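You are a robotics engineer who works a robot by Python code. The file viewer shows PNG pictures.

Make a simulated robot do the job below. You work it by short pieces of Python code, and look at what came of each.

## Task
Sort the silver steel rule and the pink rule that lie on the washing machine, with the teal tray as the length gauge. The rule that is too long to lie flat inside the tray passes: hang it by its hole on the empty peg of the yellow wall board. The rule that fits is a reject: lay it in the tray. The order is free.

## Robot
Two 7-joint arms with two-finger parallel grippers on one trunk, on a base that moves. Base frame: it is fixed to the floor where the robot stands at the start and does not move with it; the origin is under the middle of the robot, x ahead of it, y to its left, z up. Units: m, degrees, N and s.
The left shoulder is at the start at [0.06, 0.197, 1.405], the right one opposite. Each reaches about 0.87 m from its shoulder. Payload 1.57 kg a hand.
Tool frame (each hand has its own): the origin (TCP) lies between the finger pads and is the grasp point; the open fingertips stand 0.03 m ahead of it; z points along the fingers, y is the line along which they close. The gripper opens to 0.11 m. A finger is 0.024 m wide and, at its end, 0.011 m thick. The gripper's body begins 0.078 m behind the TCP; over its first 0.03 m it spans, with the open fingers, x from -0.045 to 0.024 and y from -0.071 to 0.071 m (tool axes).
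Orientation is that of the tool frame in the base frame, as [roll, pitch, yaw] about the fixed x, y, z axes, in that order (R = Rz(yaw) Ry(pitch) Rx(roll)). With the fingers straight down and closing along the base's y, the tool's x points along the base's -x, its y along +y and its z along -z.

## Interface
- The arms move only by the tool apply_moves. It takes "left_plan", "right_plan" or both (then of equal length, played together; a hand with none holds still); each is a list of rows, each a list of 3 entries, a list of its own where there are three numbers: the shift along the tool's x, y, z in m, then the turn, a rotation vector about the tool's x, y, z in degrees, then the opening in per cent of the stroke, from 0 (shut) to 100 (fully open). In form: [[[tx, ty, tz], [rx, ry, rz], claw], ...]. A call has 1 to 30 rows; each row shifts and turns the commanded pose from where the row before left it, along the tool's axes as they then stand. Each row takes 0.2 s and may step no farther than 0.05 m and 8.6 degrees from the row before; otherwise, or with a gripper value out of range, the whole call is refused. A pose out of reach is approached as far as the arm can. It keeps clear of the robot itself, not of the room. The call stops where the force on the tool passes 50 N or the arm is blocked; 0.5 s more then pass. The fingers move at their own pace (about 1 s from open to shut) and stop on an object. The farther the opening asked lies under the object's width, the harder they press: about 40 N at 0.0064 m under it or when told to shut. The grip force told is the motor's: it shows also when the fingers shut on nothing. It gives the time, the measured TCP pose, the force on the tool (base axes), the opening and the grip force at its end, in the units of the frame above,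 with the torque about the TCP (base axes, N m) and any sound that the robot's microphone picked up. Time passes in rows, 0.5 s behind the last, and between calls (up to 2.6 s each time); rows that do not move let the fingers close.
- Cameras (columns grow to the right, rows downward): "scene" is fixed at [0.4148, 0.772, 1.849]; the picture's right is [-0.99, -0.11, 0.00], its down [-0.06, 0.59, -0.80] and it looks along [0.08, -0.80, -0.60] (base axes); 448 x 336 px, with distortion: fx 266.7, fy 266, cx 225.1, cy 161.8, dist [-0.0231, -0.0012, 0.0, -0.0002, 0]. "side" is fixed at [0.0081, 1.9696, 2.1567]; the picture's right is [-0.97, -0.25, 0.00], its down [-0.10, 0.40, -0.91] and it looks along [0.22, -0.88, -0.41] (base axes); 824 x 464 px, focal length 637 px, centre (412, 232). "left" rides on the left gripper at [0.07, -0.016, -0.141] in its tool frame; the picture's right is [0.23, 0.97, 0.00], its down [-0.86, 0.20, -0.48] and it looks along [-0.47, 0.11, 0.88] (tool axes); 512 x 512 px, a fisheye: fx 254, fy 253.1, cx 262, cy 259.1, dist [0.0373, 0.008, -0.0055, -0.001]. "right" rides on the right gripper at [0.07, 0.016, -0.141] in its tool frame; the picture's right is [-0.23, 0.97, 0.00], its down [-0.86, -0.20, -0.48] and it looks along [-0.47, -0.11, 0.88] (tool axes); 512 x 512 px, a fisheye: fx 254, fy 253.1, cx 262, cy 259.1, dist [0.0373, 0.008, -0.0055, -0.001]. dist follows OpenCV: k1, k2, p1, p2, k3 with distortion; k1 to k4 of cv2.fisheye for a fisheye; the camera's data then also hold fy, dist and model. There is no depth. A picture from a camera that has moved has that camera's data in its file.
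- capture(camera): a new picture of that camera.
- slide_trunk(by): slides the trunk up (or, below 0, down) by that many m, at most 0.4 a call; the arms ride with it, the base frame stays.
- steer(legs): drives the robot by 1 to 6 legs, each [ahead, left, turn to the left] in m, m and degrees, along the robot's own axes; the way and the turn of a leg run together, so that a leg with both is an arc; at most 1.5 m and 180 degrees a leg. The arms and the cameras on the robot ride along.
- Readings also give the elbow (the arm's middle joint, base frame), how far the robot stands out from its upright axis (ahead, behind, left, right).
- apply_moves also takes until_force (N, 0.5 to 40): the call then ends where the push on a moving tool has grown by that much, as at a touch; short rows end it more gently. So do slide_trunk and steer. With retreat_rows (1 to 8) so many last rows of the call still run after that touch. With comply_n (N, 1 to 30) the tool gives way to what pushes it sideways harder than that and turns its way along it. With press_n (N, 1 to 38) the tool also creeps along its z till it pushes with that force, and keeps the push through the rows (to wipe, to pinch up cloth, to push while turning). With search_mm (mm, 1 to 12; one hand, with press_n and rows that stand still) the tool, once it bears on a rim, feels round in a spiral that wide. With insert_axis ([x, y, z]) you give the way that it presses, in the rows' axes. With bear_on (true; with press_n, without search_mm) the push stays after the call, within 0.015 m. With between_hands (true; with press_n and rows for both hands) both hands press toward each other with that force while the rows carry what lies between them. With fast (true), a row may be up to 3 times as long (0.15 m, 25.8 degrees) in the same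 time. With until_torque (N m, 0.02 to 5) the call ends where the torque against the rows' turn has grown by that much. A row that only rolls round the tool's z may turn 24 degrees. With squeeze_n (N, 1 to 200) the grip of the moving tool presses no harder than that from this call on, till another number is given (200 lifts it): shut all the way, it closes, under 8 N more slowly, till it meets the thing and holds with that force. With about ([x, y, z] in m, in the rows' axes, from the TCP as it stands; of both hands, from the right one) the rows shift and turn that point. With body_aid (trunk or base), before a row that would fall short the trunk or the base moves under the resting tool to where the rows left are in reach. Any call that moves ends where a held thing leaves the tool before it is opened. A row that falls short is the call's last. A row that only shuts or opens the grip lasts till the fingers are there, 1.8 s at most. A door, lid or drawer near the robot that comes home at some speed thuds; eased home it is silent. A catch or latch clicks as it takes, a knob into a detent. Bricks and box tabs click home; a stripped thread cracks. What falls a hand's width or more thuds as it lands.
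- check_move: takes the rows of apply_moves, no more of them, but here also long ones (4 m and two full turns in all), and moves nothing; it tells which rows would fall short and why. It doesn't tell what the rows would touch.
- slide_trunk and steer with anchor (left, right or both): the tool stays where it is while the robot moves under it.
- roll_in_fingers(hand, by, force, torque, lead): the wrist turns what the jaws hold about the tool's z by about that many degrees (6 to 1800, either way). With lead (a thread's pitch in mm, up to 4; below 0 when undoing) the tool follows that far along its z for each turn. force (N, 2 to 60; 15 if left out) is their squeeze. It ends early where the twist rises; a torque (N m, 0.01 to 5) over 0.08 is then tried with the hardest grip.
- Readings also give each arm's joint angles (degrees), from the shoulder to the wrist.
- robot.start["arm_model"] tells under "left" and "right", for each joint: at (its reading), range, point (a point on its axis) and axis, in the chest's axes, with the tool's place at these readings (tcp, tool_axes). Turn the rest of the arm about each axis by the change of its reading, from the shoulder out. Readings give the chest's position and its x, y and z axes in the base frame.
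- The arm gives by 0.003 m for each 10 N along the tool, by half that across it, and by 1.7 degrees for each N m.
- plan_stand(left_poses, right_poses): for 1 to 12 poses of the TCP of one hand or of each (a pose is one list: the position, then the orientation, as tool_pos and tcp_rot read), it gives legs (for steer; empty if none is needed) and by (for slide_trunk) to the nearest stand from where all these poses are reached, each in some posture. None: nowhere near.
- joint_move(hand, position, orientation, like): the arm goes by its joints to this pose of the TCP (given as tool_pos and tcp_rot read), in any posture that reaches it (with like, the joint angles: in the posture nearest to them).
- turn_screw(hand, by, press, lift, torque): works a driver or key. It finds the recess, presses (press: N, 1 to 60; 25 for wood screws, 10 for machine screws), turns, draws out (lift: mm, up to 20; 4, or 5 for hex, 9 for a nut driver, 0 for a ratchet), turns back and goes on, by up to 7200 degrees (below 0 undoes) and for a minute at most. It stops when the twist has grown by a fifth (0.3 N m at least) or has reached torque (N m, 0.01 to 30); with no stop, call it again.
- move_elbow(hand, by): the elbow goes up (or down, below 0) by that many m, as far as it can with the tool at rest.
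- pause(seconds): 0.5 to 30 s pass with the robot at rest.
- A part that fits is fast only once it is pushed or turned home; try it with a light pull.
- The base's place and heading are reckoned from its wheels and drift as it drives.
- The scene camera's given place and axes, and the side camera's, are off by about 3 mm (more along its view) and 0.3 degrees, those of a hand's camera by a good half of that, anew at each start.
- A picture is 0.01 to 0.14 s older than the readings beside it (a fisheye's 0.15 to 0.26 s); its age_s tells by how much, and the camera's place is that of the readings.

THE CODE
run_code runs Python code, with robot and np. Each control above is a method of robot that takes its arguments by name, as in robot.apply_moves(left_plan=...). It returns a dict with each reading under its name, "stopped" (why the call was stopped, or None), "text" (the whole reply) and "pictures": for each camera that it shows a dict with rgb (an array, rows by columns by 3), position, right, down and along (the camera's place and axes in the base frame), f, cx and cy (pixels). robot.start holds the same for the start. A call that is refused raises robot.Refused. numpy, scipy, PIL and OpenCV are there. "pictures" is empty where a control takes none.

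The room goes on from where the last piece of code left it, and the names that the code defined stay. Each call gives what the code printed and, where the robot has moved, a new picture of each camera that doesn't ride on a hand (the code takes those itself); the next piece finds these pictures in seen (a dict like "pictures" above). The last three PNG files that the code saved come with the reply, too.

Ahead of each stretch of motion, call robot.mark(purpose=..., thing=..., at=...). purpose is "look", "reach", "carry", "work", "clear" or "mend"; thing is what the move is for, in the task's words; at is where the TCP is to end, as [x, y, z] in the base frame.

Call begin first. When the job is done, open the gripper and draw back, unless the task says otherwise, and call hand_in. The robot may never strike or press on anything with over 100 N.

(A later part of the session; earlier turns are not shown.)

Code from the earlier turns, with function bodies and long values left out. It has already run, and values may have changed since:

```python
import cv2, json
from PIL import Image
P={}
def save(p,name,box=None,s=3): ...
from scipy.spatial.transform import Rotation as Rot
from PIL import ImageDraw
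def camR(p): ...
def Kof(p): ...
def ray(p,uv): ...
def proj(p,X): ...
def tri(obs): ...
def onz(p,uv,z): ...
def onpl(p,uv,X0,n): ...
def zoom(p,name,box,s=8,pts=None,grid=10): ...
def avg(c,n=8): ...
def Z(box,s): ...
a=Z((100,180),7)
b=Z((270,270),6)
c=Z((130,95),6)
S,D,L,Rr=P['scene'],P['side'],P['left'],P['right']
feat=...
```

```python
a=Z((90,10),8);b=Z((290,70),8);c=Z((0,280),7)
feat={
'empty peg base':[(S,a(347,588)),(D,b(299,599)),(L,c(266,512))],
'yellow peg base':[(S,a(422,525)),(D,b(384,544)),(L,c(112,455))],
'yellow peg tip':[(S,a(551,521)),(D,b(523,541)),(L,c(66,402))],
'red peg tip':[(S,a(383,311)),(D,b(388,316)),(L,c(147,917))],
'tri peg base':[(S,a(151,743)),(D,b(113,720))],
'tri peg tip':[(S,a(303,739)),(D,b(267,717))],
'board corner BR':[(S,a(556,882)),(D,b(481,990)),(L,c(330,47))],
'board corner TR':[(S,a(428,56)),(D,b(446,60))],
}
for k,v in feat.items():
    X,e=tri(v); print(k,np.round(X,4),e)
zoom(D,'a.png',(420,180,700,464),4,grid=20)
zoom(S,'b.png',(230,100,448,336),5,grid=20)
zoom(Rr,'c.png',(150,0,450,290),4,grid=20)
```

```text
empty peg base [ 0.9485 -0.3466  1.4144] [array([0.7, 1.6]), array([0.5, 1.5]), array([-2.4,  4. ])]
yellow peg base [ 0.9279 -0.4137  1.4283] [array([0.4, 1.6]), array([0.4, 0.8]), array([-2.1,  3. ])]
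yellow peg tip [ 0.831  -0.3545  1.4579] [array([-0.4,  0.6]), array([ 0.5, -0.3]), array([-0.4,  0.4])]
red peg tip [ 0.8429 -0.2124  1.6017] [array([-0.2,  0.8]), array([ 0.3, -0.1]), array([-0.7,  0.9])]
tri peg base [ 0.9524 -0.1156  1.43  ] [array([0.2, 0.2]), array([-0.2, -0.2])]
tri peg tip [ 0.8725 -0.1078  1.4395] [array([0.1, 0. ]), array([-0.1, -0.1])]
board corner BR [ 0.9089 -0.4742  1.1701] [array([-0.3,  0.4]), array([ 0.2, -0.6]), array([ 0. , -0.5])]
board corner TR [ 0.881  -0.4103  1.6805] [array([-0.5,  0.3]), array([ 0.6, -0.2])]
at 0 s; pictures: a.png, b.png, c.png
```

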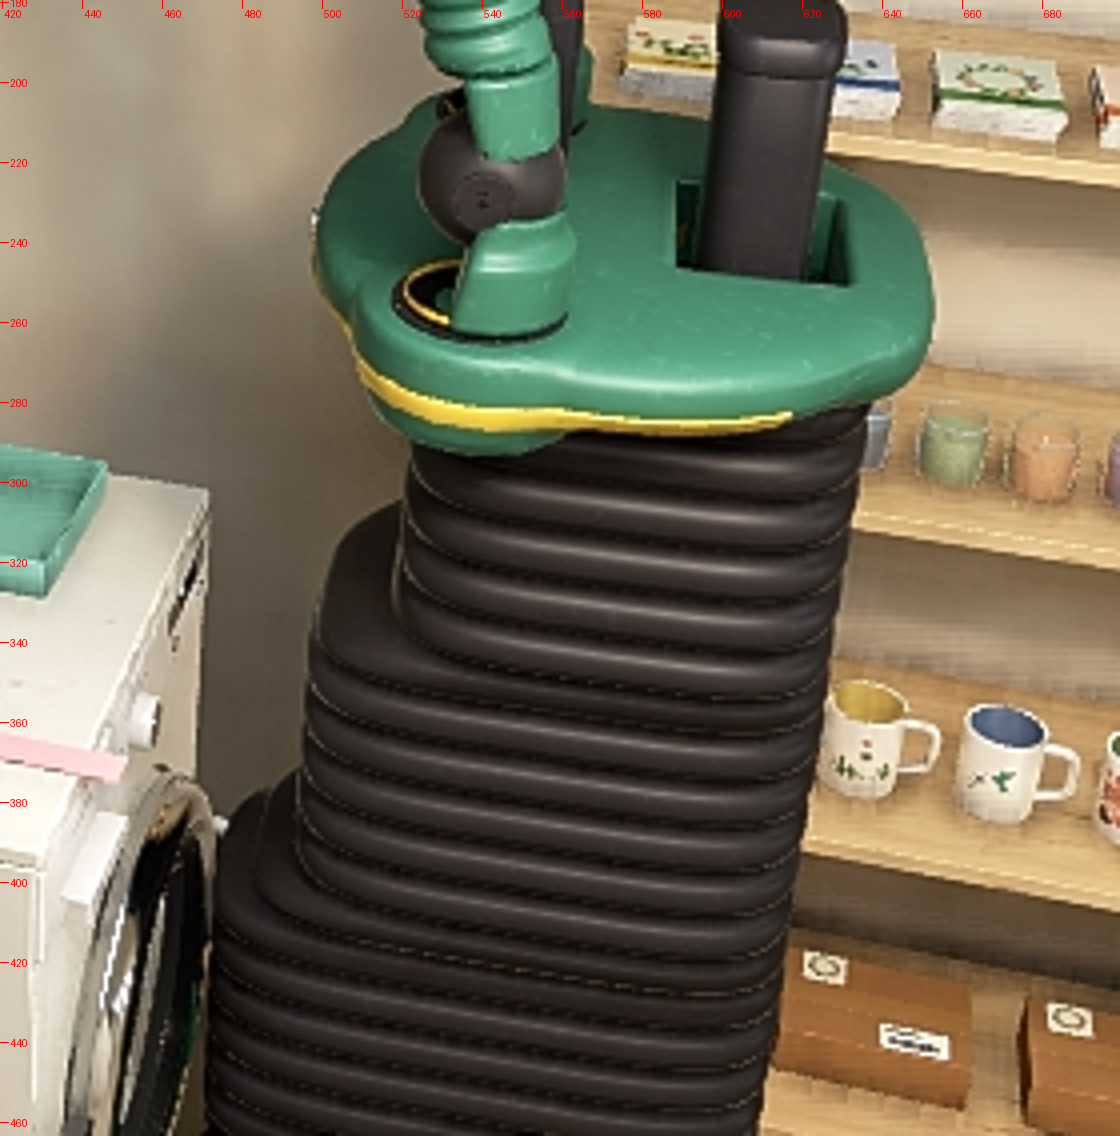

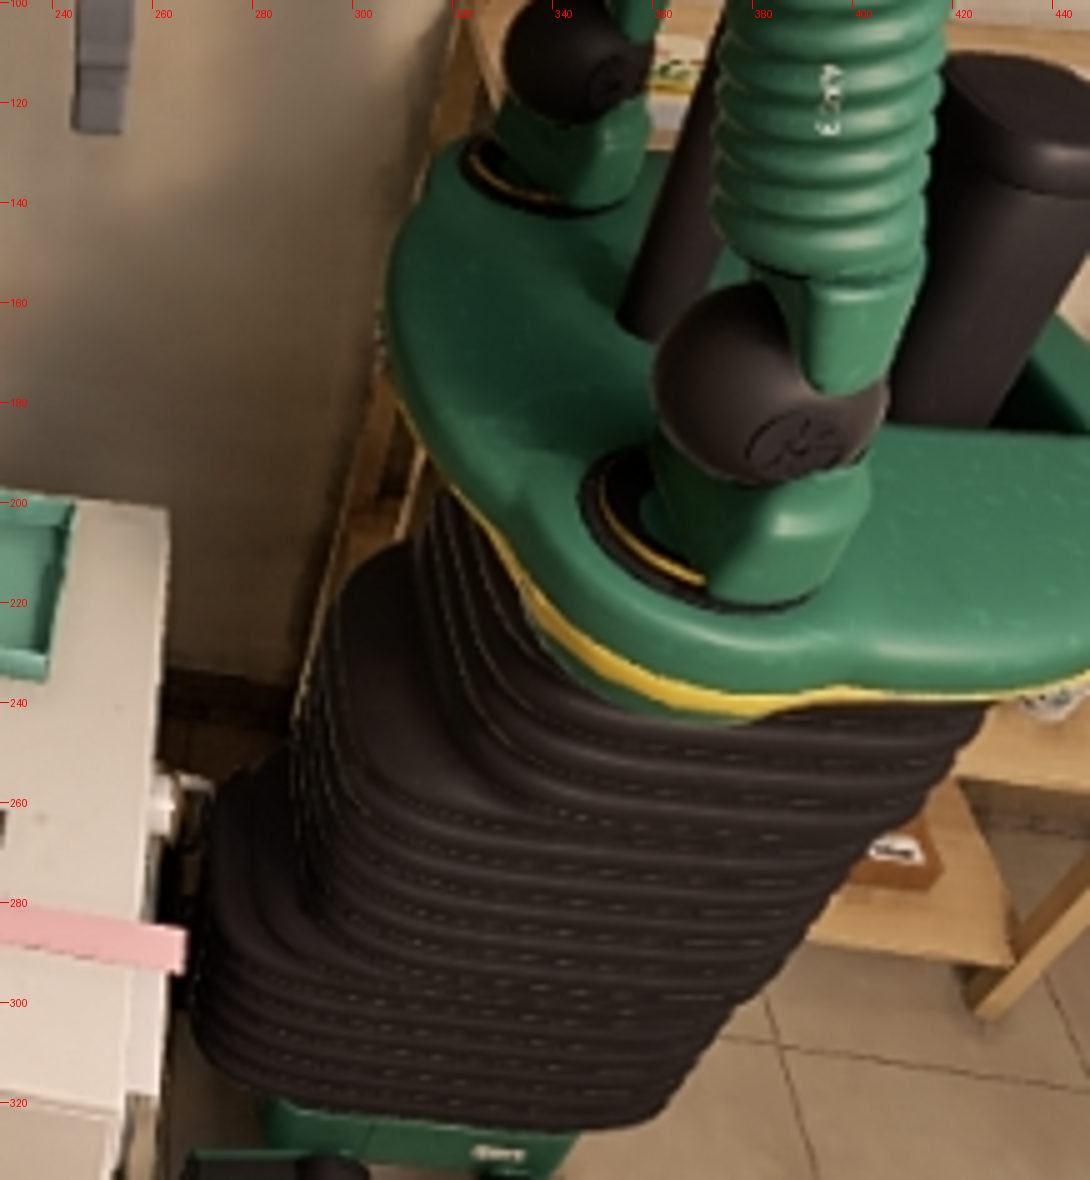

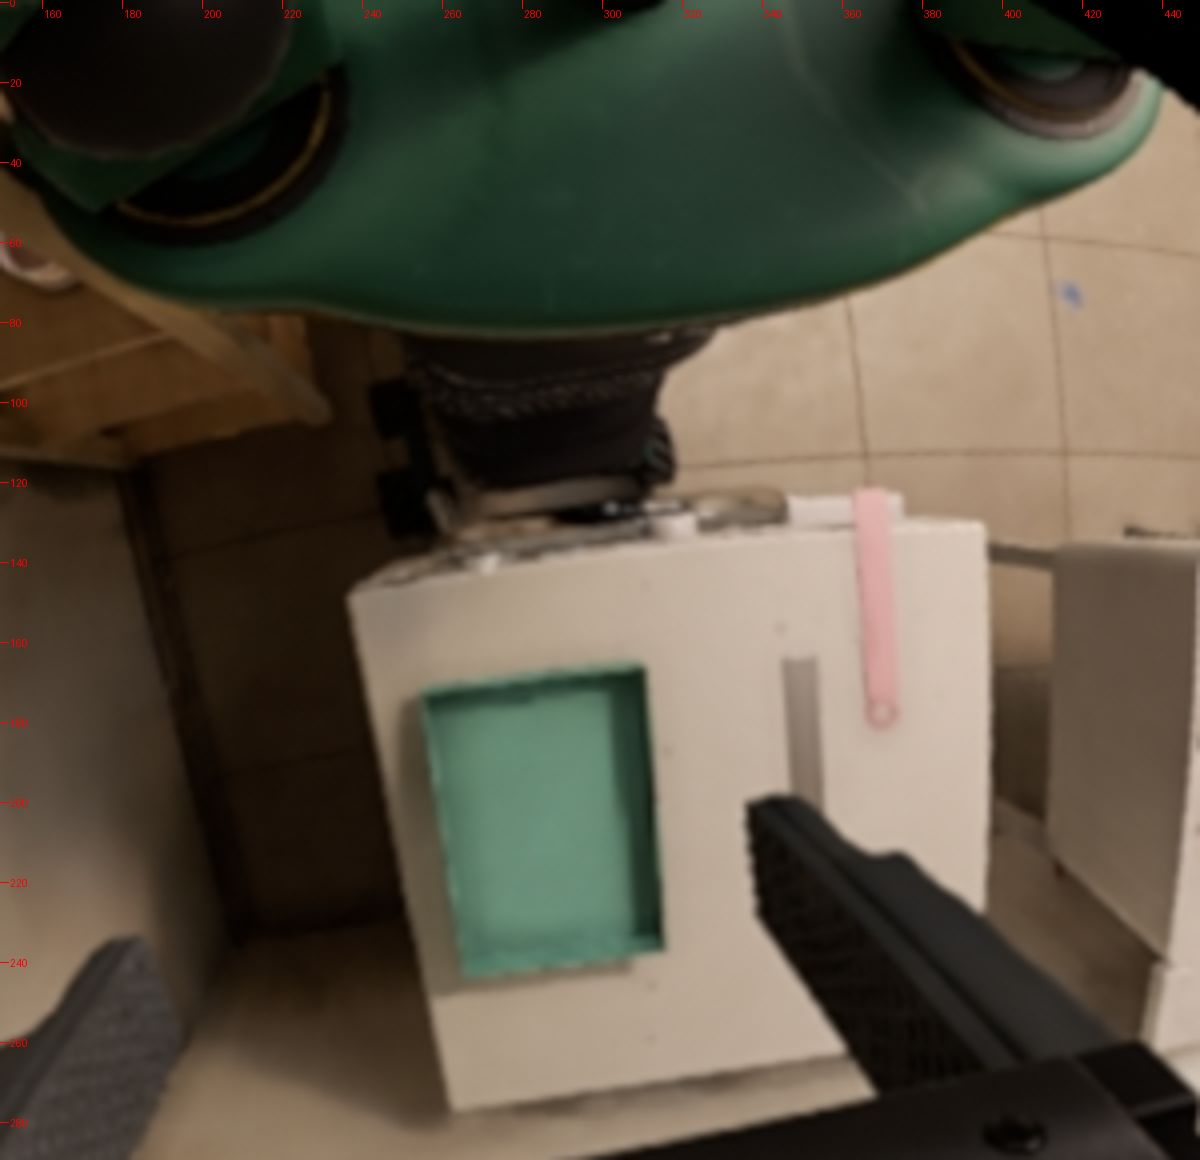

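```python
a=Z((90,10),8);b=Z((290,70),8);c=Z((0,280),7)
feat={
'empty peg base':[(S,a(347,588)),(D,b(299,599))],
'empty peg tip':[(D,b(442,596)),(L,c(266,503))],
'yellow peg base':[(S,a(422,525)),(D,b(384,544))],
}
for k,v in feat.items():
    X,e=tri(v); print(k,np.round(X,4),e)
a=Z((100,180),7);b=Z((270,270),6);c=Z((130,95),6); d=Z((150,0),4)
feat={
'drawer L':[(S,a(1131,970)),(D,b(1030,815)),(L,c(1062,254)),(Rr,d(903,495))],
'drawer R':[(D,b(1092,686)),(L,c(873,194)),(Rr,d(790,498))],
'knob':[(S,a(1145,560)),(D,b(1122,510)),(L,c(670,145)),(Rr,d(673,515))],
'pink hole':[(S,a(786,711)),(D,b(725,543)),(L,c(857,558)),(Rr,d(882,713))],
'wm near R':[(S,a(1146,153)),(D,b(1214,194)),(L,c(133,68)),(Rr,d(348,597))],
'wm near L':[(S,a(1080,995)),(D,b(962,745)),(L,c(1151,332)),(Rr,d(984,522))],
}
for k,v in feat.items():
    X,e=tri(v); print(k,np.round(X,4),e)
print('chest front',onz(Rr,d(560,338),1.27), onz(Rr,d(850,295),1.27), onz(Rr,d(1050,200),1.27))
print('right wall floor',onz(Rr,d(140,470),0),onz(Rr,d(240,930),0))
AM=robot.start['arm_model']
def fk(hand,q,chest=None):
    m=AM[hand]; T=np.eye(4); pts=[]
    for i in range(7):
        ax=np.array(m['axis'][i]);ax/=np.linalg.norm(ax); p=np.array(m['point'][i])
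        pts.append(T[:3,:3]@p+T[:3,3])
        R=Rot.from_rotvec(ax*np.radians(q[i]-m['at'][i])).as_matrix()
        M=np.eye(4);M[:3,:3]=R;M[:3,3]=p-R@p; T=T@M
    o=np.zeros(3) if chest is None else np.array(chest)
    return T[:3,:3]@np.array(m['tcp'])+T[:3,3]+o, T[:3,:3]@np.array(m['tool_axes']).T, np.array(pts)+o
from scipy.optimize import least_squares
def ik(hand,p,R,q0,chest):
    rg=np.array(AM[hand]['range']); q0=np.clip(np.array(q0,float),rg[:,0]+.1,rg[:,1]-.1)
    def f(q):
        x,Rq,_=fk(hand,q,chest); return np.r_[(x-p)*100,Rot.from_matrix(R.T@Rq).as_rotvec()*30,(q-q0)*0.002]
    s=least_squares(f,q0,bounds=(rg[:,0],rg[:,1])); return s.x,np.linalg.norm(s.fun[:6])
def RE(e): return Rot.from_euler('xyz',e,degrees=True).as_matrix()
def Rz(a): return RE([0,0,a])
def Ry(a): return RE([0,a,0])
def Rx(a): return RE([a,0,0])
DOWN=np.diag([-1.,1,-1])
YAW=-3.5
for cz in [1.0,1.1,1.2,1.3,1.4]:
    ch=[0.002,0,cz]; print('chest',cz)
    for h,nm,p,R in [('left','pink',[.328,.238,.872],Rz(YAW)@DOWN),('left','tray',[.465,-.1,.885],Rz(YAW)@DOWN),('right','press',[.49,.147,.878],Rz(YAW)@DOWN),('right','grip',[.328,.157,.868],Rz(YAW)@DOWN),('right','hang',[.87,-.285,1.17],Rz(YAW)@Ry(-90)@DOWN)]:
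        q,e=ik(h,np.array(p),R,robot.start[h+'_joint angles'],ch); print('  ',nm,np.round(q),round(e,2),np.round(fk(h,q,ch)[2][3],2))
```

```text
empty peg base [ 0.9551 -0.3573  1.4173] [array([0.1, 0.1]), array([-0.1, -0.1])]
empty peg tip [ 0.8426 -0.2626  1.4534] [array([0.1, 0.2]), array([-0.1,  0.2])]
yellow peg base [ 0.9509 -0.4668  1.4163] [array([0.2, 0.2]), array([-0.2, -0.2])]
drawer L [0.3258 0.3107 0.7654] [array([0., 1.]), array([ 1.5, -0.8]), array([0.6, 0.1]), array([-0.6,  1.3])]
drawer R [0.3164 0.1925 0.7632] [array([ 0.7, -0.1]), array([ 1.1, -0.8]), array([-0.4,  1.6])]
knob [0.3182 0.0695 0.7975] [array([ 0.4, -0.6]), array([2. , 0.7]), array([ 0.3, -0.1]), array([0.7, 2.4])]
pink hole [0.5249 0.2282 0.8518] [array([0. , 0.6]), array([ 1. , -0.3]), array([ 0.5, -0.2]), array([-0.3,  1.2])]
wm near R [ 0.3211 -0.2394  0.8453] [array([-0. ,  0.5]), array([ 0.3, -0.5]), array([ 0.1, -0.3]), array([-0.1,  0.6])]
wm near L [0.356  0.3581 0.8432] [array([0.5, 1. ]), array([ 1. , -0.6]), array([ 0.5, -0. ]), array([-0.5,  1.4])]
chest front [ 0.19998904 -0.0654104   1.27      ] [0.19692539 0.0793461  1.27      ] [0.14877938 0.20349953 1.27      ]
right wall floor [ 0.04252378 -0.61753748  0.        ] [ 0.90478902 -0.69510483  0.        ]
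chest 1.0
   pink [  5.  -1.  -3. 137.  -0.  44. -12.] 0.0 [0.09 0.2  1.31]
   tray [-31.  36.   7.  81.  -5.  64.  36.] 0.0 [0.24 0.08 1.23]
   press [-41.  46.  -4.  64.   3.  70.  40.] 0.0 [ 0.25 -0.04  1.19]
   grip [-53.  27.  -0.  99.   0.  54.  56.] 0.0 [ 0.16 -0.06  1.26]
   hang [ 11.  50.   9.  47. -14.  -7.   7.] 0.0 [ 0.32 -0.24  1.17]
chest 1.1
   pink [ 11.  17.   3. 141.  -2.  22. -10.] 0.0 [0.18 0.22 1.39]
   tray [-33.  44.   4.  86.  -4.  50.  35.] 0.0 [0.26 0.06 1.3 ]
   press [-42.  54.  -5.  69.   5.  58.  39.] 0.0 [ 0.26 -0.02  1.26]
   grip [-57.  38.  -5. 102.   5.  40.  52.] 0.0 [ 0.18 -0.02  1.32]
   hang [  6.  54.  -3.  58. -11. -23.  12.] 0.0 [ 0.33 -0.23  1.25]
chest 1.2
   pink [  9.  39.   1. 139.  -9.   3.  -3.] 0.0 [0.28 0.23 1.42]
   tray [-36.  56.   1.  84.  -1.  40.  34.] 0.0 [0.29 0.03 1.34]
   press [-42.  65.  -6.  67.   7.  48.  38.] 0.0 [ 0.28 -0.    1.3 ]
   grip [-59.  52.  -8. 100.  13.  29.  46.] 0.0 [0.2  0.03 1.36]
   hang [  4.  64.  -7.  60.  -6. -34.  11.] 0.0 [ 0.35 -0.22  1.31]
chest 1.3
   pink [  7.  60.  -2. 129.  -8.  -9.  -4.] 0.0 [0.34 0.23 1.43]
   tray [-37.  71.  -1.  76.   1.  33.  32.] 0.0 [0.3  0.01 1.37]
   press [-41.  80.  -6.  57.   8.  44.  38.] 0.0 [0.3  0.01 1.32]
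   grip [-58.  68.  -7.  92.  18.  22.  42.] 0.0 [0.22 0.06 1.39]
   hang [  4.  77.  -8.  53.  -3. -40.  10.] 0.0 [ 0.37 -0.22  1.34]
chest 1.4
   pink [  7.  79.  -2. 115.  -7. -14.  -3.] 0.0 [0.37 0.23 1.42]
   tray [-37.  89.  -1.  60.   2.  31.  32.] 0.0 [0.31 0.01 1.37]
   press [-40. 102.  -4.  29.   6.  48.  40.] 0.0 [ 0.29 -0.01  1.3 ]
   grip [-58.  85.  -6.  77.  20.  19.  42.] 0.0 [0.23 0.06 1.39]
   hang [  5.  97.  -9.  30.  -0. -37.   9.] 0.0 [ 0.36 -0.23  1.33]
at 0 s; pictures: none, as the robot has not moved
```

```python
print('shelf foot',onz(Rr,d(330,415),0), onz(L,(207,88),0))
from scipy.spatial.transform import Slerp
from scipy.interpolate import CubicSpline, PchipInterpolator
ST=dict(robot.start)
def upd(r,show=True):
    global ST
    ST.update({k:v for k,v in r.items() if k!='pictures'})
    if show: print(r['text'])
    return r
def pose(h): return np.array(ST[h+'_tool_pos'],float),RE(ST[h+'_tcp_rot'])
CL={'left':100,'right':100}
def bez(C,s):
    C=[np.array(c,float) for c in C]
    while len(C)>1: C=[(1-s)*a+s*b for a,b in zip(C[:-1],C[1:])]
    return C[0]
def prof(n,ramp=0.25):
    t=(np.arange(n)+.5)/n; v=np.minimum(1,np.minimum(t,1-t)/ramp); v=np.sin(v*np.pi/2); return np.cumsum(v)/v.sum()
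def sstep(x,a=0,b=1): 
    x=np.clip((x-a)/(b-a),0,1); return x if (a==0 and b==1) else 0.5*x+0.5*x*x*(3-2*x)
def path(h,p1,R1=None,ctrl=(),n=None,claw=None,rwin=(0,1),cwin=(0,1),vmax=0.04,wmax=6.5,start=None):
    p0,R0=pose(h) if start is None else start
    if R1 is None: R1=R0
    C=[p0]+list(ctrl)+[p1]; ss=np.linspace(0,1,400); pts=np.array([bez(C,s) for s in ss])
    al=np.r_[0,np.cumsum(np.linalg.norm(np.diff(pts,axis=0),axis=1))]+ss*1e-9
    sl=Slerp([0,1],Rot.from_matrix([R0,R1])); c0=CL[h]; c1=c0 if claw is None else claw
    def gen(n):
        return [(bez(C,np.interp(u*al[-1],al,ss)),sl(float(np.clip(sstep(u,*rwin),0,1))).as_matrix(),c0+(c1-c0)*sstep(u,*cwin)) for u in prof(n)]
    if n is None:
        for n in range(2,80):
            rw=rows(h,gen(n),(p0,R0))
            if max(np.linalg.norm(r[0]) for r in rw)<=vmax and max(np.linalg.norm(r[1]) for r in rw)<=wmax: break
    return gen(n)
def rows(h,W,start=None):
    p,R=pose(h) if start is None else start; out=[]
    for q,Rq,c in W:
        out.append([[float(x) for x in R.T@(q-p)],[float(x) for x in Rot.from_matrix(R.T@Rq).as_rotvec(degrees=True)],float(np.clip(c,0,100))]); p,R=q,Rq
    return out
def go(h,W,show=True,**kw):
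    r=robot.apply_moves(**{h+'_plan':rows(h,W)},**kw); CL[h]=W[-1][2]; return upd(r,show)
def chk(h,W): print(len(W),robot.check_move(**{h+'_plan':rows(h,W)})['text'])
W=path('left',[.329,.238,.94],Rz(-3.3)@DOWN,ctrl=[[.40,.21,1.15]],claw=55)
chk('left',W)
```

```text
shelf foot [ 0.04608884 -0.28411472  0.        ] [ 0.13301998 -0.26046832  0.        ]
20 every row is in reach
at 0 s; pictures: scene, side
```

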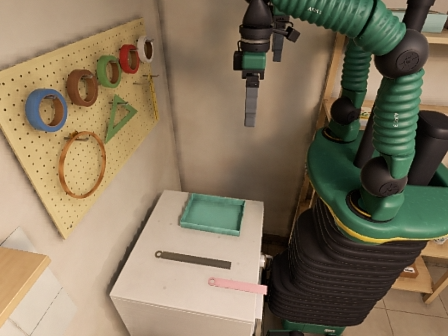

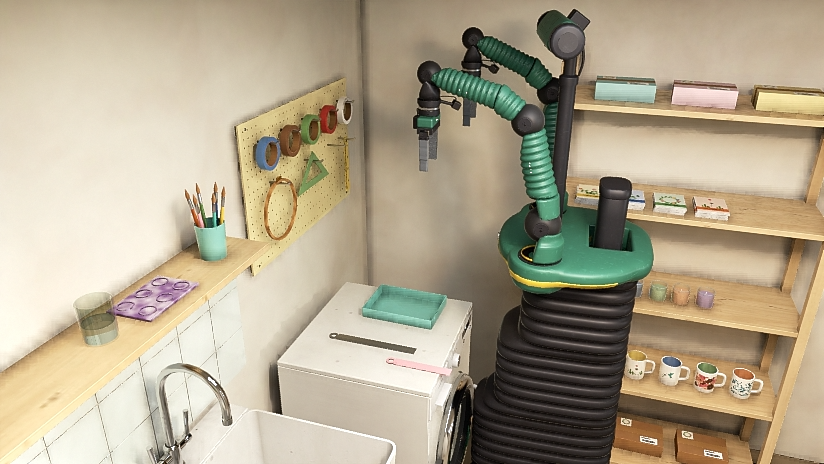

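```python
e=Z((230,100),5)
print('other foot',onz(S,e(985,1015),0),onz(S,e(968,992),0))
zoom(Rr,'a.png',(0,0,280,150),5,grid=20)
zoom(L,'b.png',(60,0,320,130),5,grid=20)
zoom(D,'c.png',(540,40,824,464),3,grid=20)
```

```text
other foot [-0.87166009 -0.22929866  0.        ] [-8.63045448e-01 -2.60737550e-01 -2.22044605e-16]
at 0 s; pictures: a.png, b.png, c.png
```

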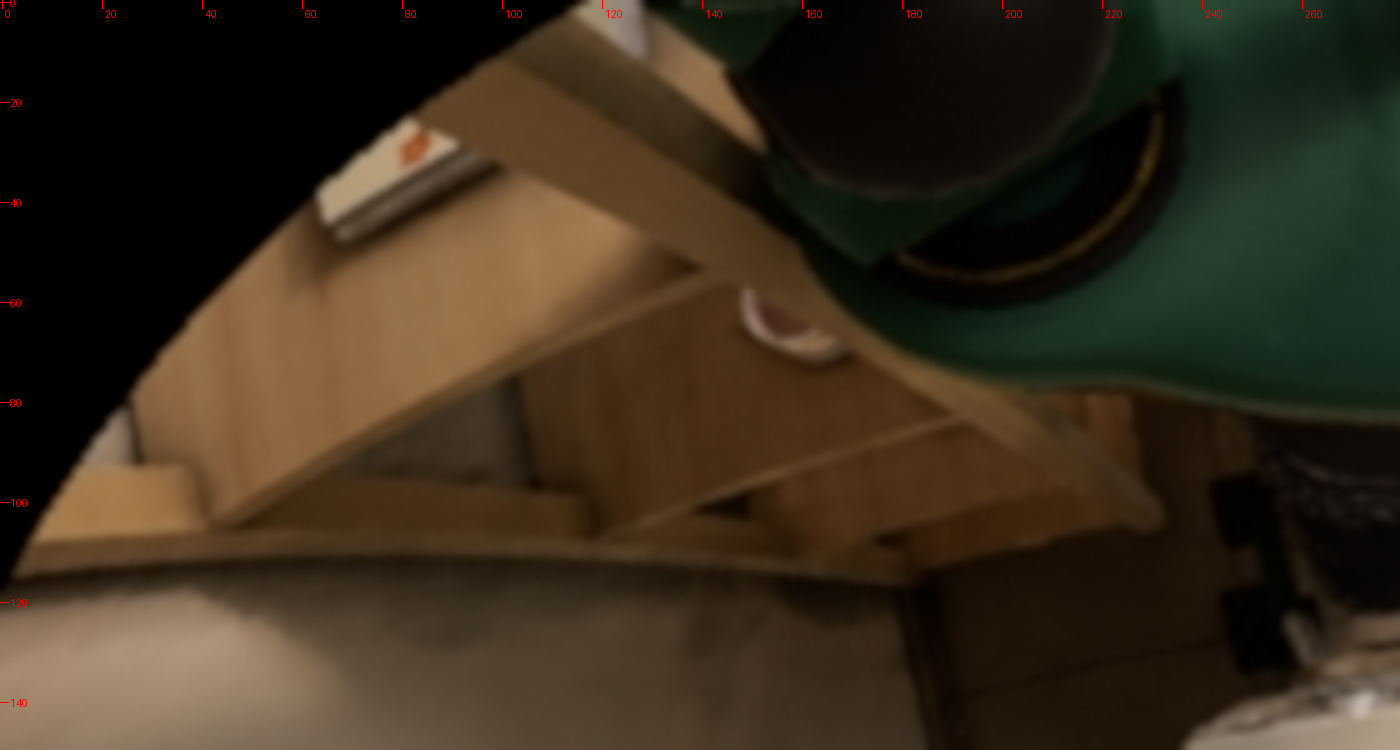

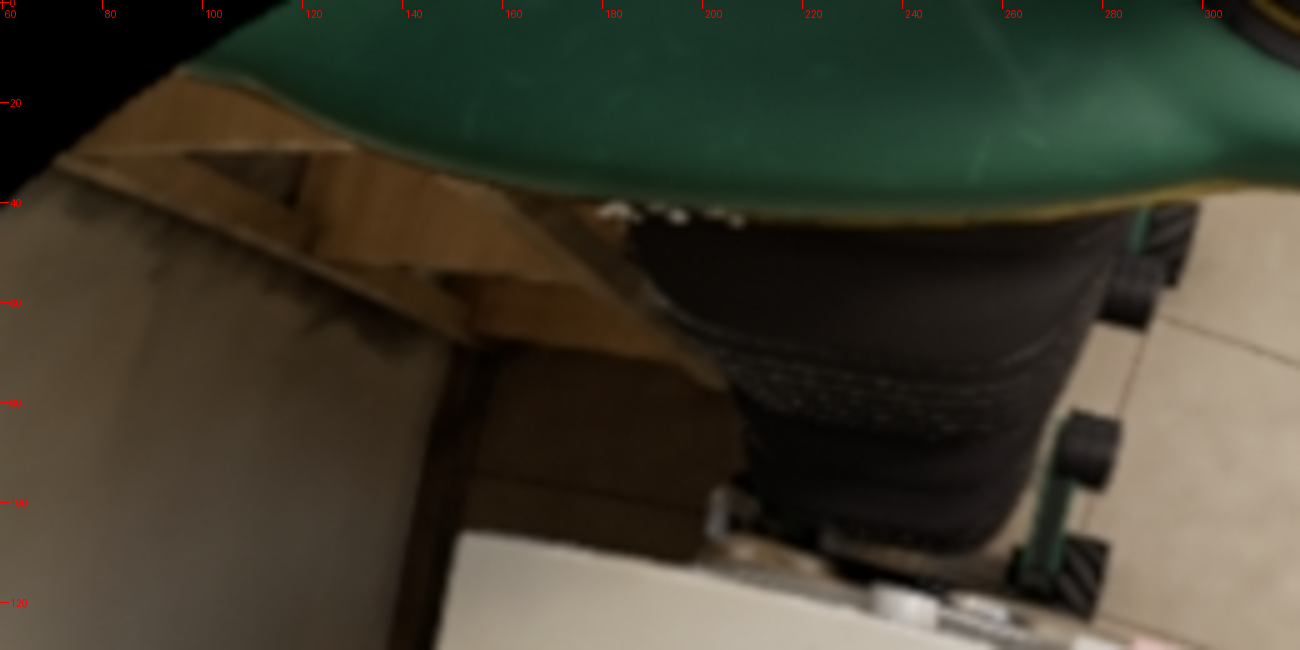

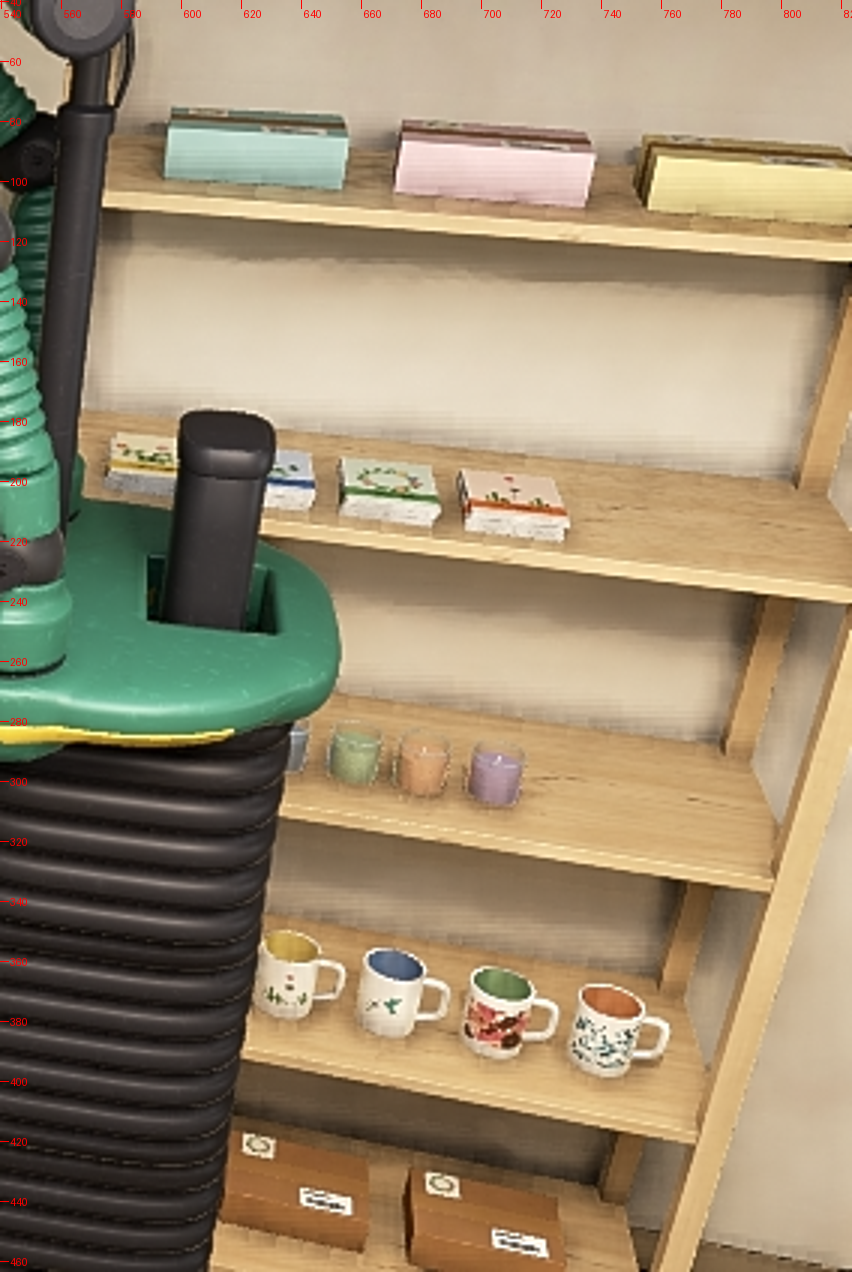

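```python
f=Z((0,0),5); g=Z((540,40),3)
for uv in [(220,522),(730,272),(580,8),(755,140),(1165,520),(965,415)]:
    print(uv,[np.round(onpl(Rr,f(*uv),[x,0,0],[1,0,0]),3) for x in (0.0,0.03)])
# front upright at the other end, in plane x=-0.87
for uv in [(772,885),(697,1135),(850,595),(652,1270)]:
    print(uv,np.round(onpl(D,g(*uv),[-0.86,0,0],[1,0,0]),3))
```

```text
(220, 522) [array([ 0.   , -0.668,  1.191]), array([ 0.03 , -0.611,  1.255])]
(730, 272) [array([ 0.   , -0.361,  1.141]), array([ 0.03 , -0.337,  1.209])]
(580, 8) [array([ 0.   , -0.295,  1.404]), array([ 0.03 , -0.278,  1.445])]
(755, 140) [array([ 0.   , -0.295,  1.263]), array([ 0.03 , -0.278,  1.318])]
(1165, 520) [array([ 0.   , -0.312, -0.376]), array([ 0.03 , -0.293, -0.144])]
(965, 415) [array([ 0.   , -0.362,  0.677]), array([ 0.03 , -0.338,  0.795])]
(772, 885) [-0.86  -0.259  0.868]
(697, 1135) [-0.86  -0.263  0.484]
(850, 595) [-0.86  -0.278  1.245]
(652, 1270) [-0.86  -0.278  0.241]
at 0 s; pictures: none, as the robot has not moved
```

```python
zoom(S,'a.png',(290,10,400,160),8,grid=10)
g2=np.clip((Rr['rgb']/255)**0.6*255,0,255)
zoom(g2,'b.png',(70,0,260,120),7,grid=10)
```

```text
at 0 s; pictures: a.png, b.png
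```

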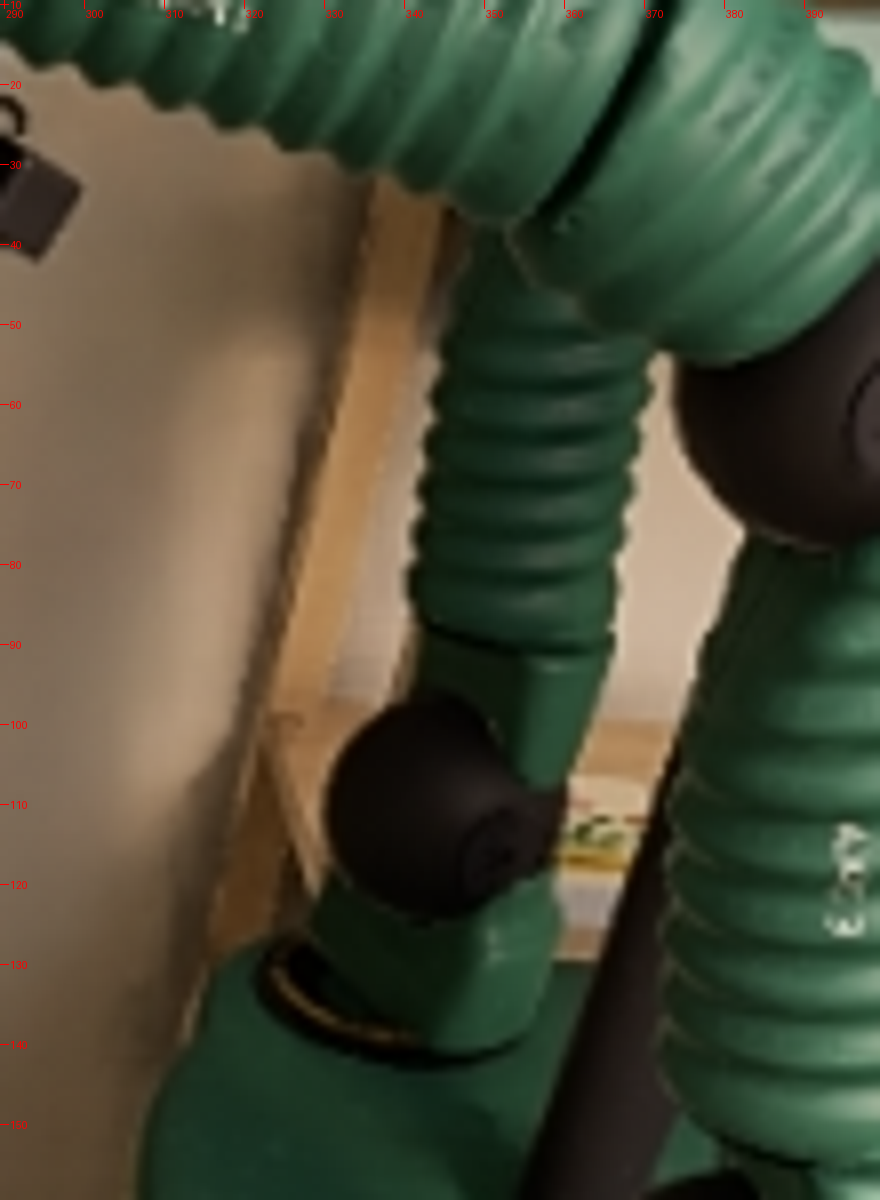

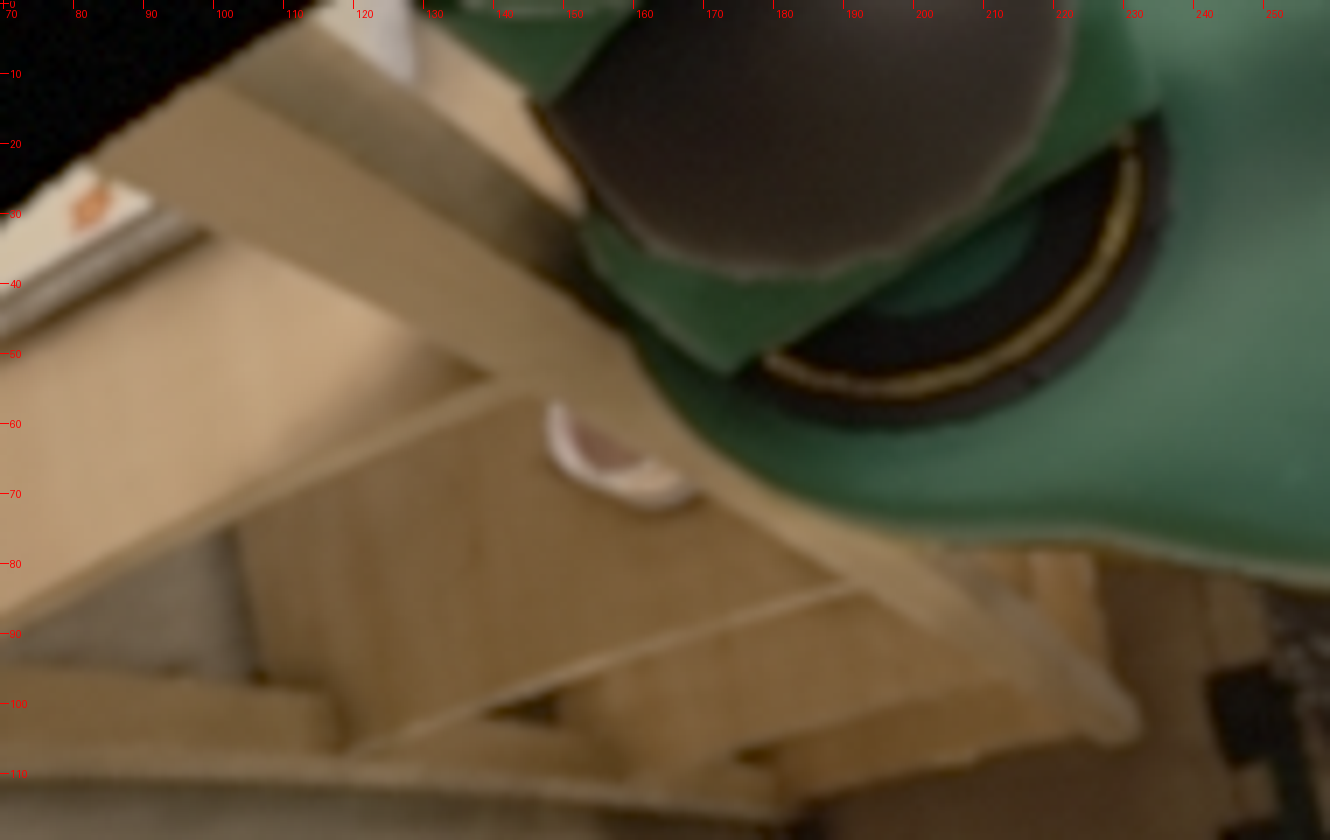

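```python
h_=Z((70,0),7); s_=Z((290,10),8)
def hz(p,uv):
    o,d=ray(p,uv); return o[:2],d[:2]/np.linalg.norm(d[:2])
def x2(A,B):
    t=np.linalg.solve(np.c_[A[1],-B[1]],B[0]-A[0]); return A[0]+t[0]*A[1]
print('post corner', x2(hz(Rr,h_(215,85)),hz(S,s_(400,680))), x2(hz(Rr,h_(570,295)),hz(S,s_(415,620))))
print('foot',onz(Rr,h_(1138,738),0))
print('back post',tri([(Rr,f(220,522)),(S,s_(270,735))]))
for uv in [(630,345),(700,450),(770,500)]:
    print('chest edge',[np.round(onz(Rr,h_(*uv),z),3) for z in (1.26,1.29)])
print('bracket',[np.round(onz(Rr,h_(725,375),z),3) for z in (1.31,1.35)],[np.round(onz(Rr,h_(585,235),z),3) for z in (1.31,1.35)])
```

```text
post corner [ 0.06705877 -0.28085399] [ 0.06902421 -0.27608839]
foot [ 0.05732569 -0.28644085  0.        ]
back post (array([ 0.03498245, -0.60171348,  1.26418946]), [array([0.1, 0.1]), array([ 0.1, -0. ])])
chest edge [array([ 0.054, -0.288,  1.26 ]), array([ 0.067, -0.28 ,  1.29 ])]
chest edge [array([ 0.093, -0.277,  1.26 ]), array([ 0.104, -0.268,  1.29 ])]
chest edge [array([ 0.116, -0.261,  1.26 ]), array([ 0.125, -0.254,  1.29 ])]
bracket [array([ 0.094, -0.252,  1.31 ]), array([ 0.11 , -0.242,  1.35 ])] [array([ 0.039, -0.278,  1.31 ]), array([ 0.06 , -0.266,  1.35 ])]
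at 0 s; pictures: none, as the robot has not moved
```

```python
robot.mark(purpose='reach',thing='pink rule',at=[.329,.238,.872])
r=upd(robot.slide_trunk(by=-0.15))
P1={c:avg(c,4) for c in ['left','right']}
if not r['stopped']:
    W=path('left',[.329,.238,.925],Rz(-3.3)@DOWN,ctrl=[[.40,.21,1.2],[.329,.238,1.05]],claw=55)
    t=robot.check_move(left_plan=rows('left',W))['text']; print(t)
    if 'every row' in t: r=go('left',W)
P2={c:avg(c,4) for c in ['left','right','scene','side']}
zoom(P2['left'],'a.png',(0,0,512,512),2,grid=50)
zoom(P2['left'],'b.png',(170,130,350,310),6)
```

```text
t: 2.5
left_tool_pos: [0.4184, 0.1658, 1.4286]
left_tcp_rot: [-179.9, -0.1, -179.9]
left_contact_force: [-0.6, -0.3, -0.3]
left_moment: [-0.01, 0.01, -0.02]
left_finger_gap: 0.11
left_gripper_force: 0.0
left_joint angles: [-2.2, 6.0, 3.2, 69.4, -0.3, 104.6, 5.3]
left_elbow: [0.1242, 0.193, 1.5577]
right_tool_pos: [0.3501, -0.1525, 1.4872]
right_tcp_rot: [180.0, 0.0, 180.0]
right_contact_force: [0.8, 0.0, 0.6]
right_moment: [0.0, 0.01, 0.02]
right_finger_gap: 0.1101
right_gripper_force: 0.0
right_joint angles: [-15.8, -1.8, -6.7, 66.4, -0.2, 115.2, 9.0]
right_elbow: [0.0854, -0.1962, 1.5683]
trunk travel left (down, up): [-0.75, 0.24]
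robot x, y, heading: [-0.0007, 0.0023, -0.0]
stands out: [0.464, 0.289, 0.267, 0.28]
chest position: [0.0018, -0.0017, 1.2546]
chest axes: [[1.0, 0.0, -0.0013], [0.0, 1.0, 0.0], [0.0013, 0.0, 1.0]]
every row is in reach
t: 7.0
left_tool_pos: [0.3294, 0.2391, 0.926]
left_tcp_rot: [-180.0, 0.0, 176.9]
left_contact_force: [0.1, 0.0, 0.0]
left_moment: [0.02, 0.0, 0.0]
left_finger_gap: 0.06
left_gripper_force: 0.1
left_joint angles: [8.7, 38.2, -0.1, 139.0, 2.3, 2.7, -14.2]
left_elbow: [0.2749, 0.2317, 1.4781]
right_tool_pos: [0.35, -0.1522, 1.4869]
right_tcp_rot: [180.0, -0.1, 180.0]
right_contact_force: [0.1, 0.0, 0.0]
right_moment: [-0.06, 0.02, 0.0]
right_finger_gap: 0.1101
right_gripper_force: 0.0
right_joint angles: [-15.8, -1.9, -6.7, 66.6, -0.3, 115.2, 9.0]
right_elbow: [0.0848, -0.1906, 1.568]
left joints allow a turn about the tool's z of: [240.0, -260.0]
trunk travel left (down, up): [-0.75, 0.24]
robot x, y, heading: [-0.0007, 0.0023, -0.0]
stands out: [0.394, 0.289, 0.296, 0.28]
chest position: [0.0023, -0.0013, 1.2546]
chest axes: [[1.0, 0.0, -0.0016], [0.0, 1.0, -0.0003], [0.0016, 0.0003, 1.0]]
at 7 s; pictures: scene, side, a.png, b.png
```

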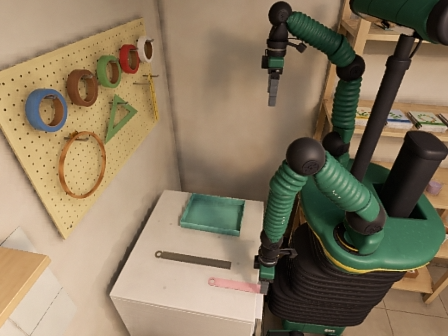

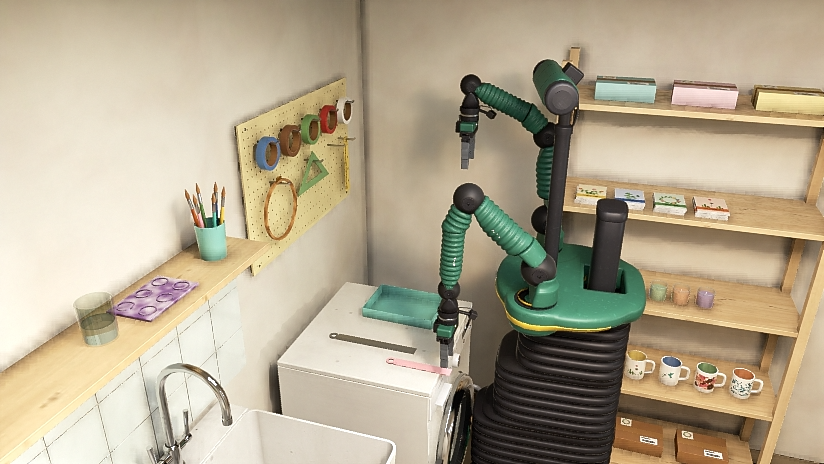

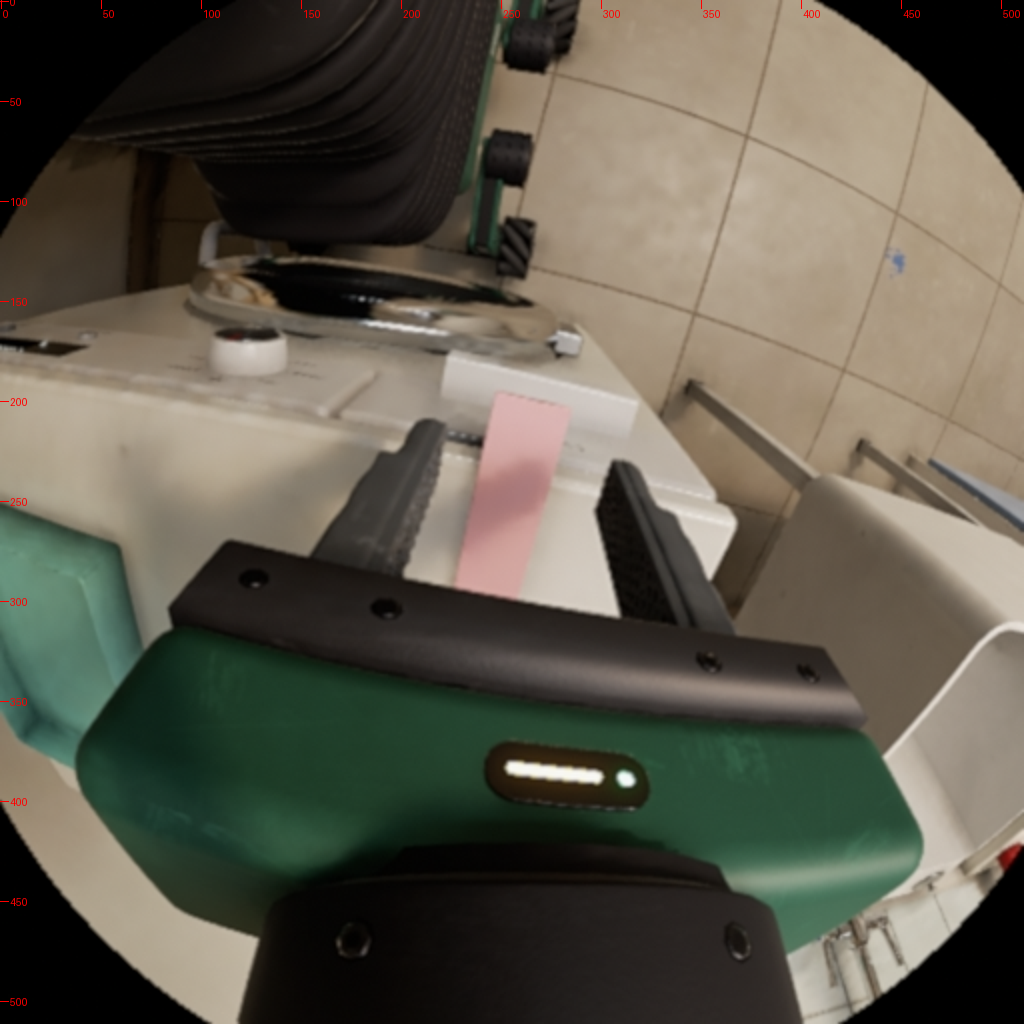

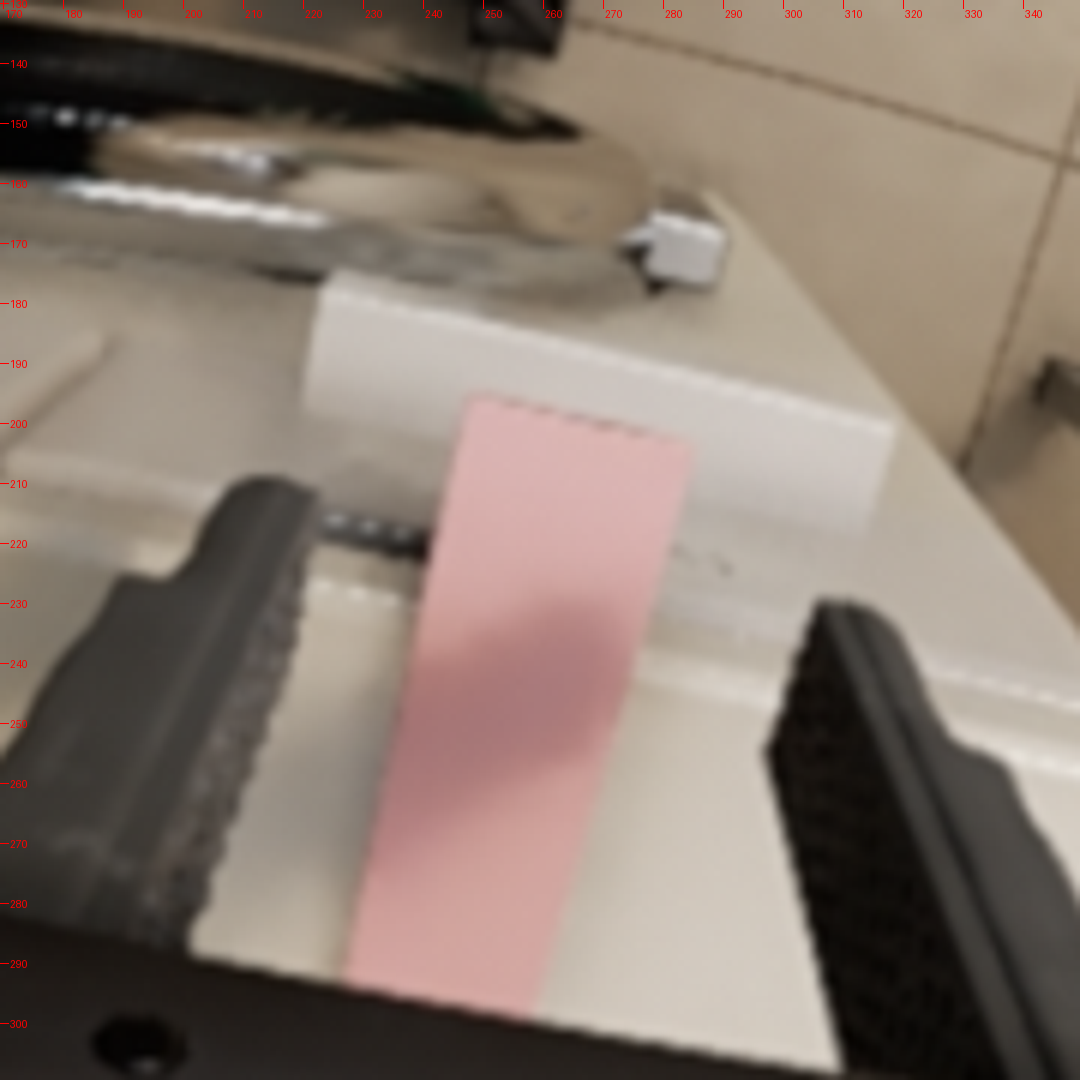

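```python
L2=P2['left']; k=Z((170,130),6)
a=Z((100,180),7);b=Z((270,270),6);c=Z((130,95),6)
print(tri([(S,a(1170,742)),(D,b(1092,596)),(L,c(943,193)),(L2,k(467,398))]))
print(tri([(S,a(1167,804)),(D,b(1077,637)),(L,c(1001,212)),(L2,k(693,447))]))
for nm,uv in [('end R',(467,398)),('end L',(693,447)),('edge R',(342,975)),('edge L',(530,1010)),('top edge',(350,592)),('top edge',(700,688)),('top edge',(1050,763)),('lower',(350,565)),('lower',(1000,685))]:
    print(nm,np.round(onz(L2,k(*uv),.851),4))
p,R=pose('left')
for sy in(-1,1):
    for sx in (1,-1):
        u=proj(L2,p+R@np.array([.012*sx,.03*sy,.03])); print(sx,sy,(u+.5-np.array([170,130]))*6)
for uv in [(318,494),(817,602),(765,748)]:
    print('tip',np.round(R.T@(onz(L2,k(*uv),p[2]-.03)-p),4))
tips=[p+R@np.array([.012*sx,.03*sy,.03]) for sx in(1,-1) for sy in (1,-1)]
zoom(P2['scene'],'a.png',(235,245,295,305),14,pts=proj(P2['scene'],tips))
zoom(P2['side'],'b.png',(415,325,475,385),14,pts=proj(P2['side'],tips))
```

```text
(array([0.31367633, 0.22293965, 0.85063838]), [array([-0.6,  0.4]), array([ 0.5, -0.5]), array([0.1, 0.3]), array([-0.3, -2.2])])
(array([0.31559355, 0.25681966, 0.84742953]), [array([-0.6,  0.5]), array([ 0.4, -0.7]), array([0.2, 0.4]), array([-0.6, -2.7])])
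end R [0.3155 0.2235 0.851 ]
end L [0.317  0.2574 0.851 ]
edge R [0.4209 0.2171 0.851 ]
edge L [0.4225 0.251  0.851 ]
top edge [0.3487 0.2105 0.851 ]
top edge [0.3553 0.2667 0.851 ]
top edge [0.358  0.3276 0.851 ]
lower [0.3443 0.21   0.851 ]
lower [0.3459 0.3145 0.851 ]
1 -1 [330.87582666 475.9623522 ]
-1 -1 [298.5439254  656.41074196]
1 1 [818.65342563 583.99814285]
-1 1 [762.78238745 753.63837591]
tip [ 0.0095 -0.0311  0.03  ]
tip [0.0097 0.0305 0.03  ]
tip [-0.0112  0.03    0.03  ]
at 7 s; pictures: a.png, b.png
```

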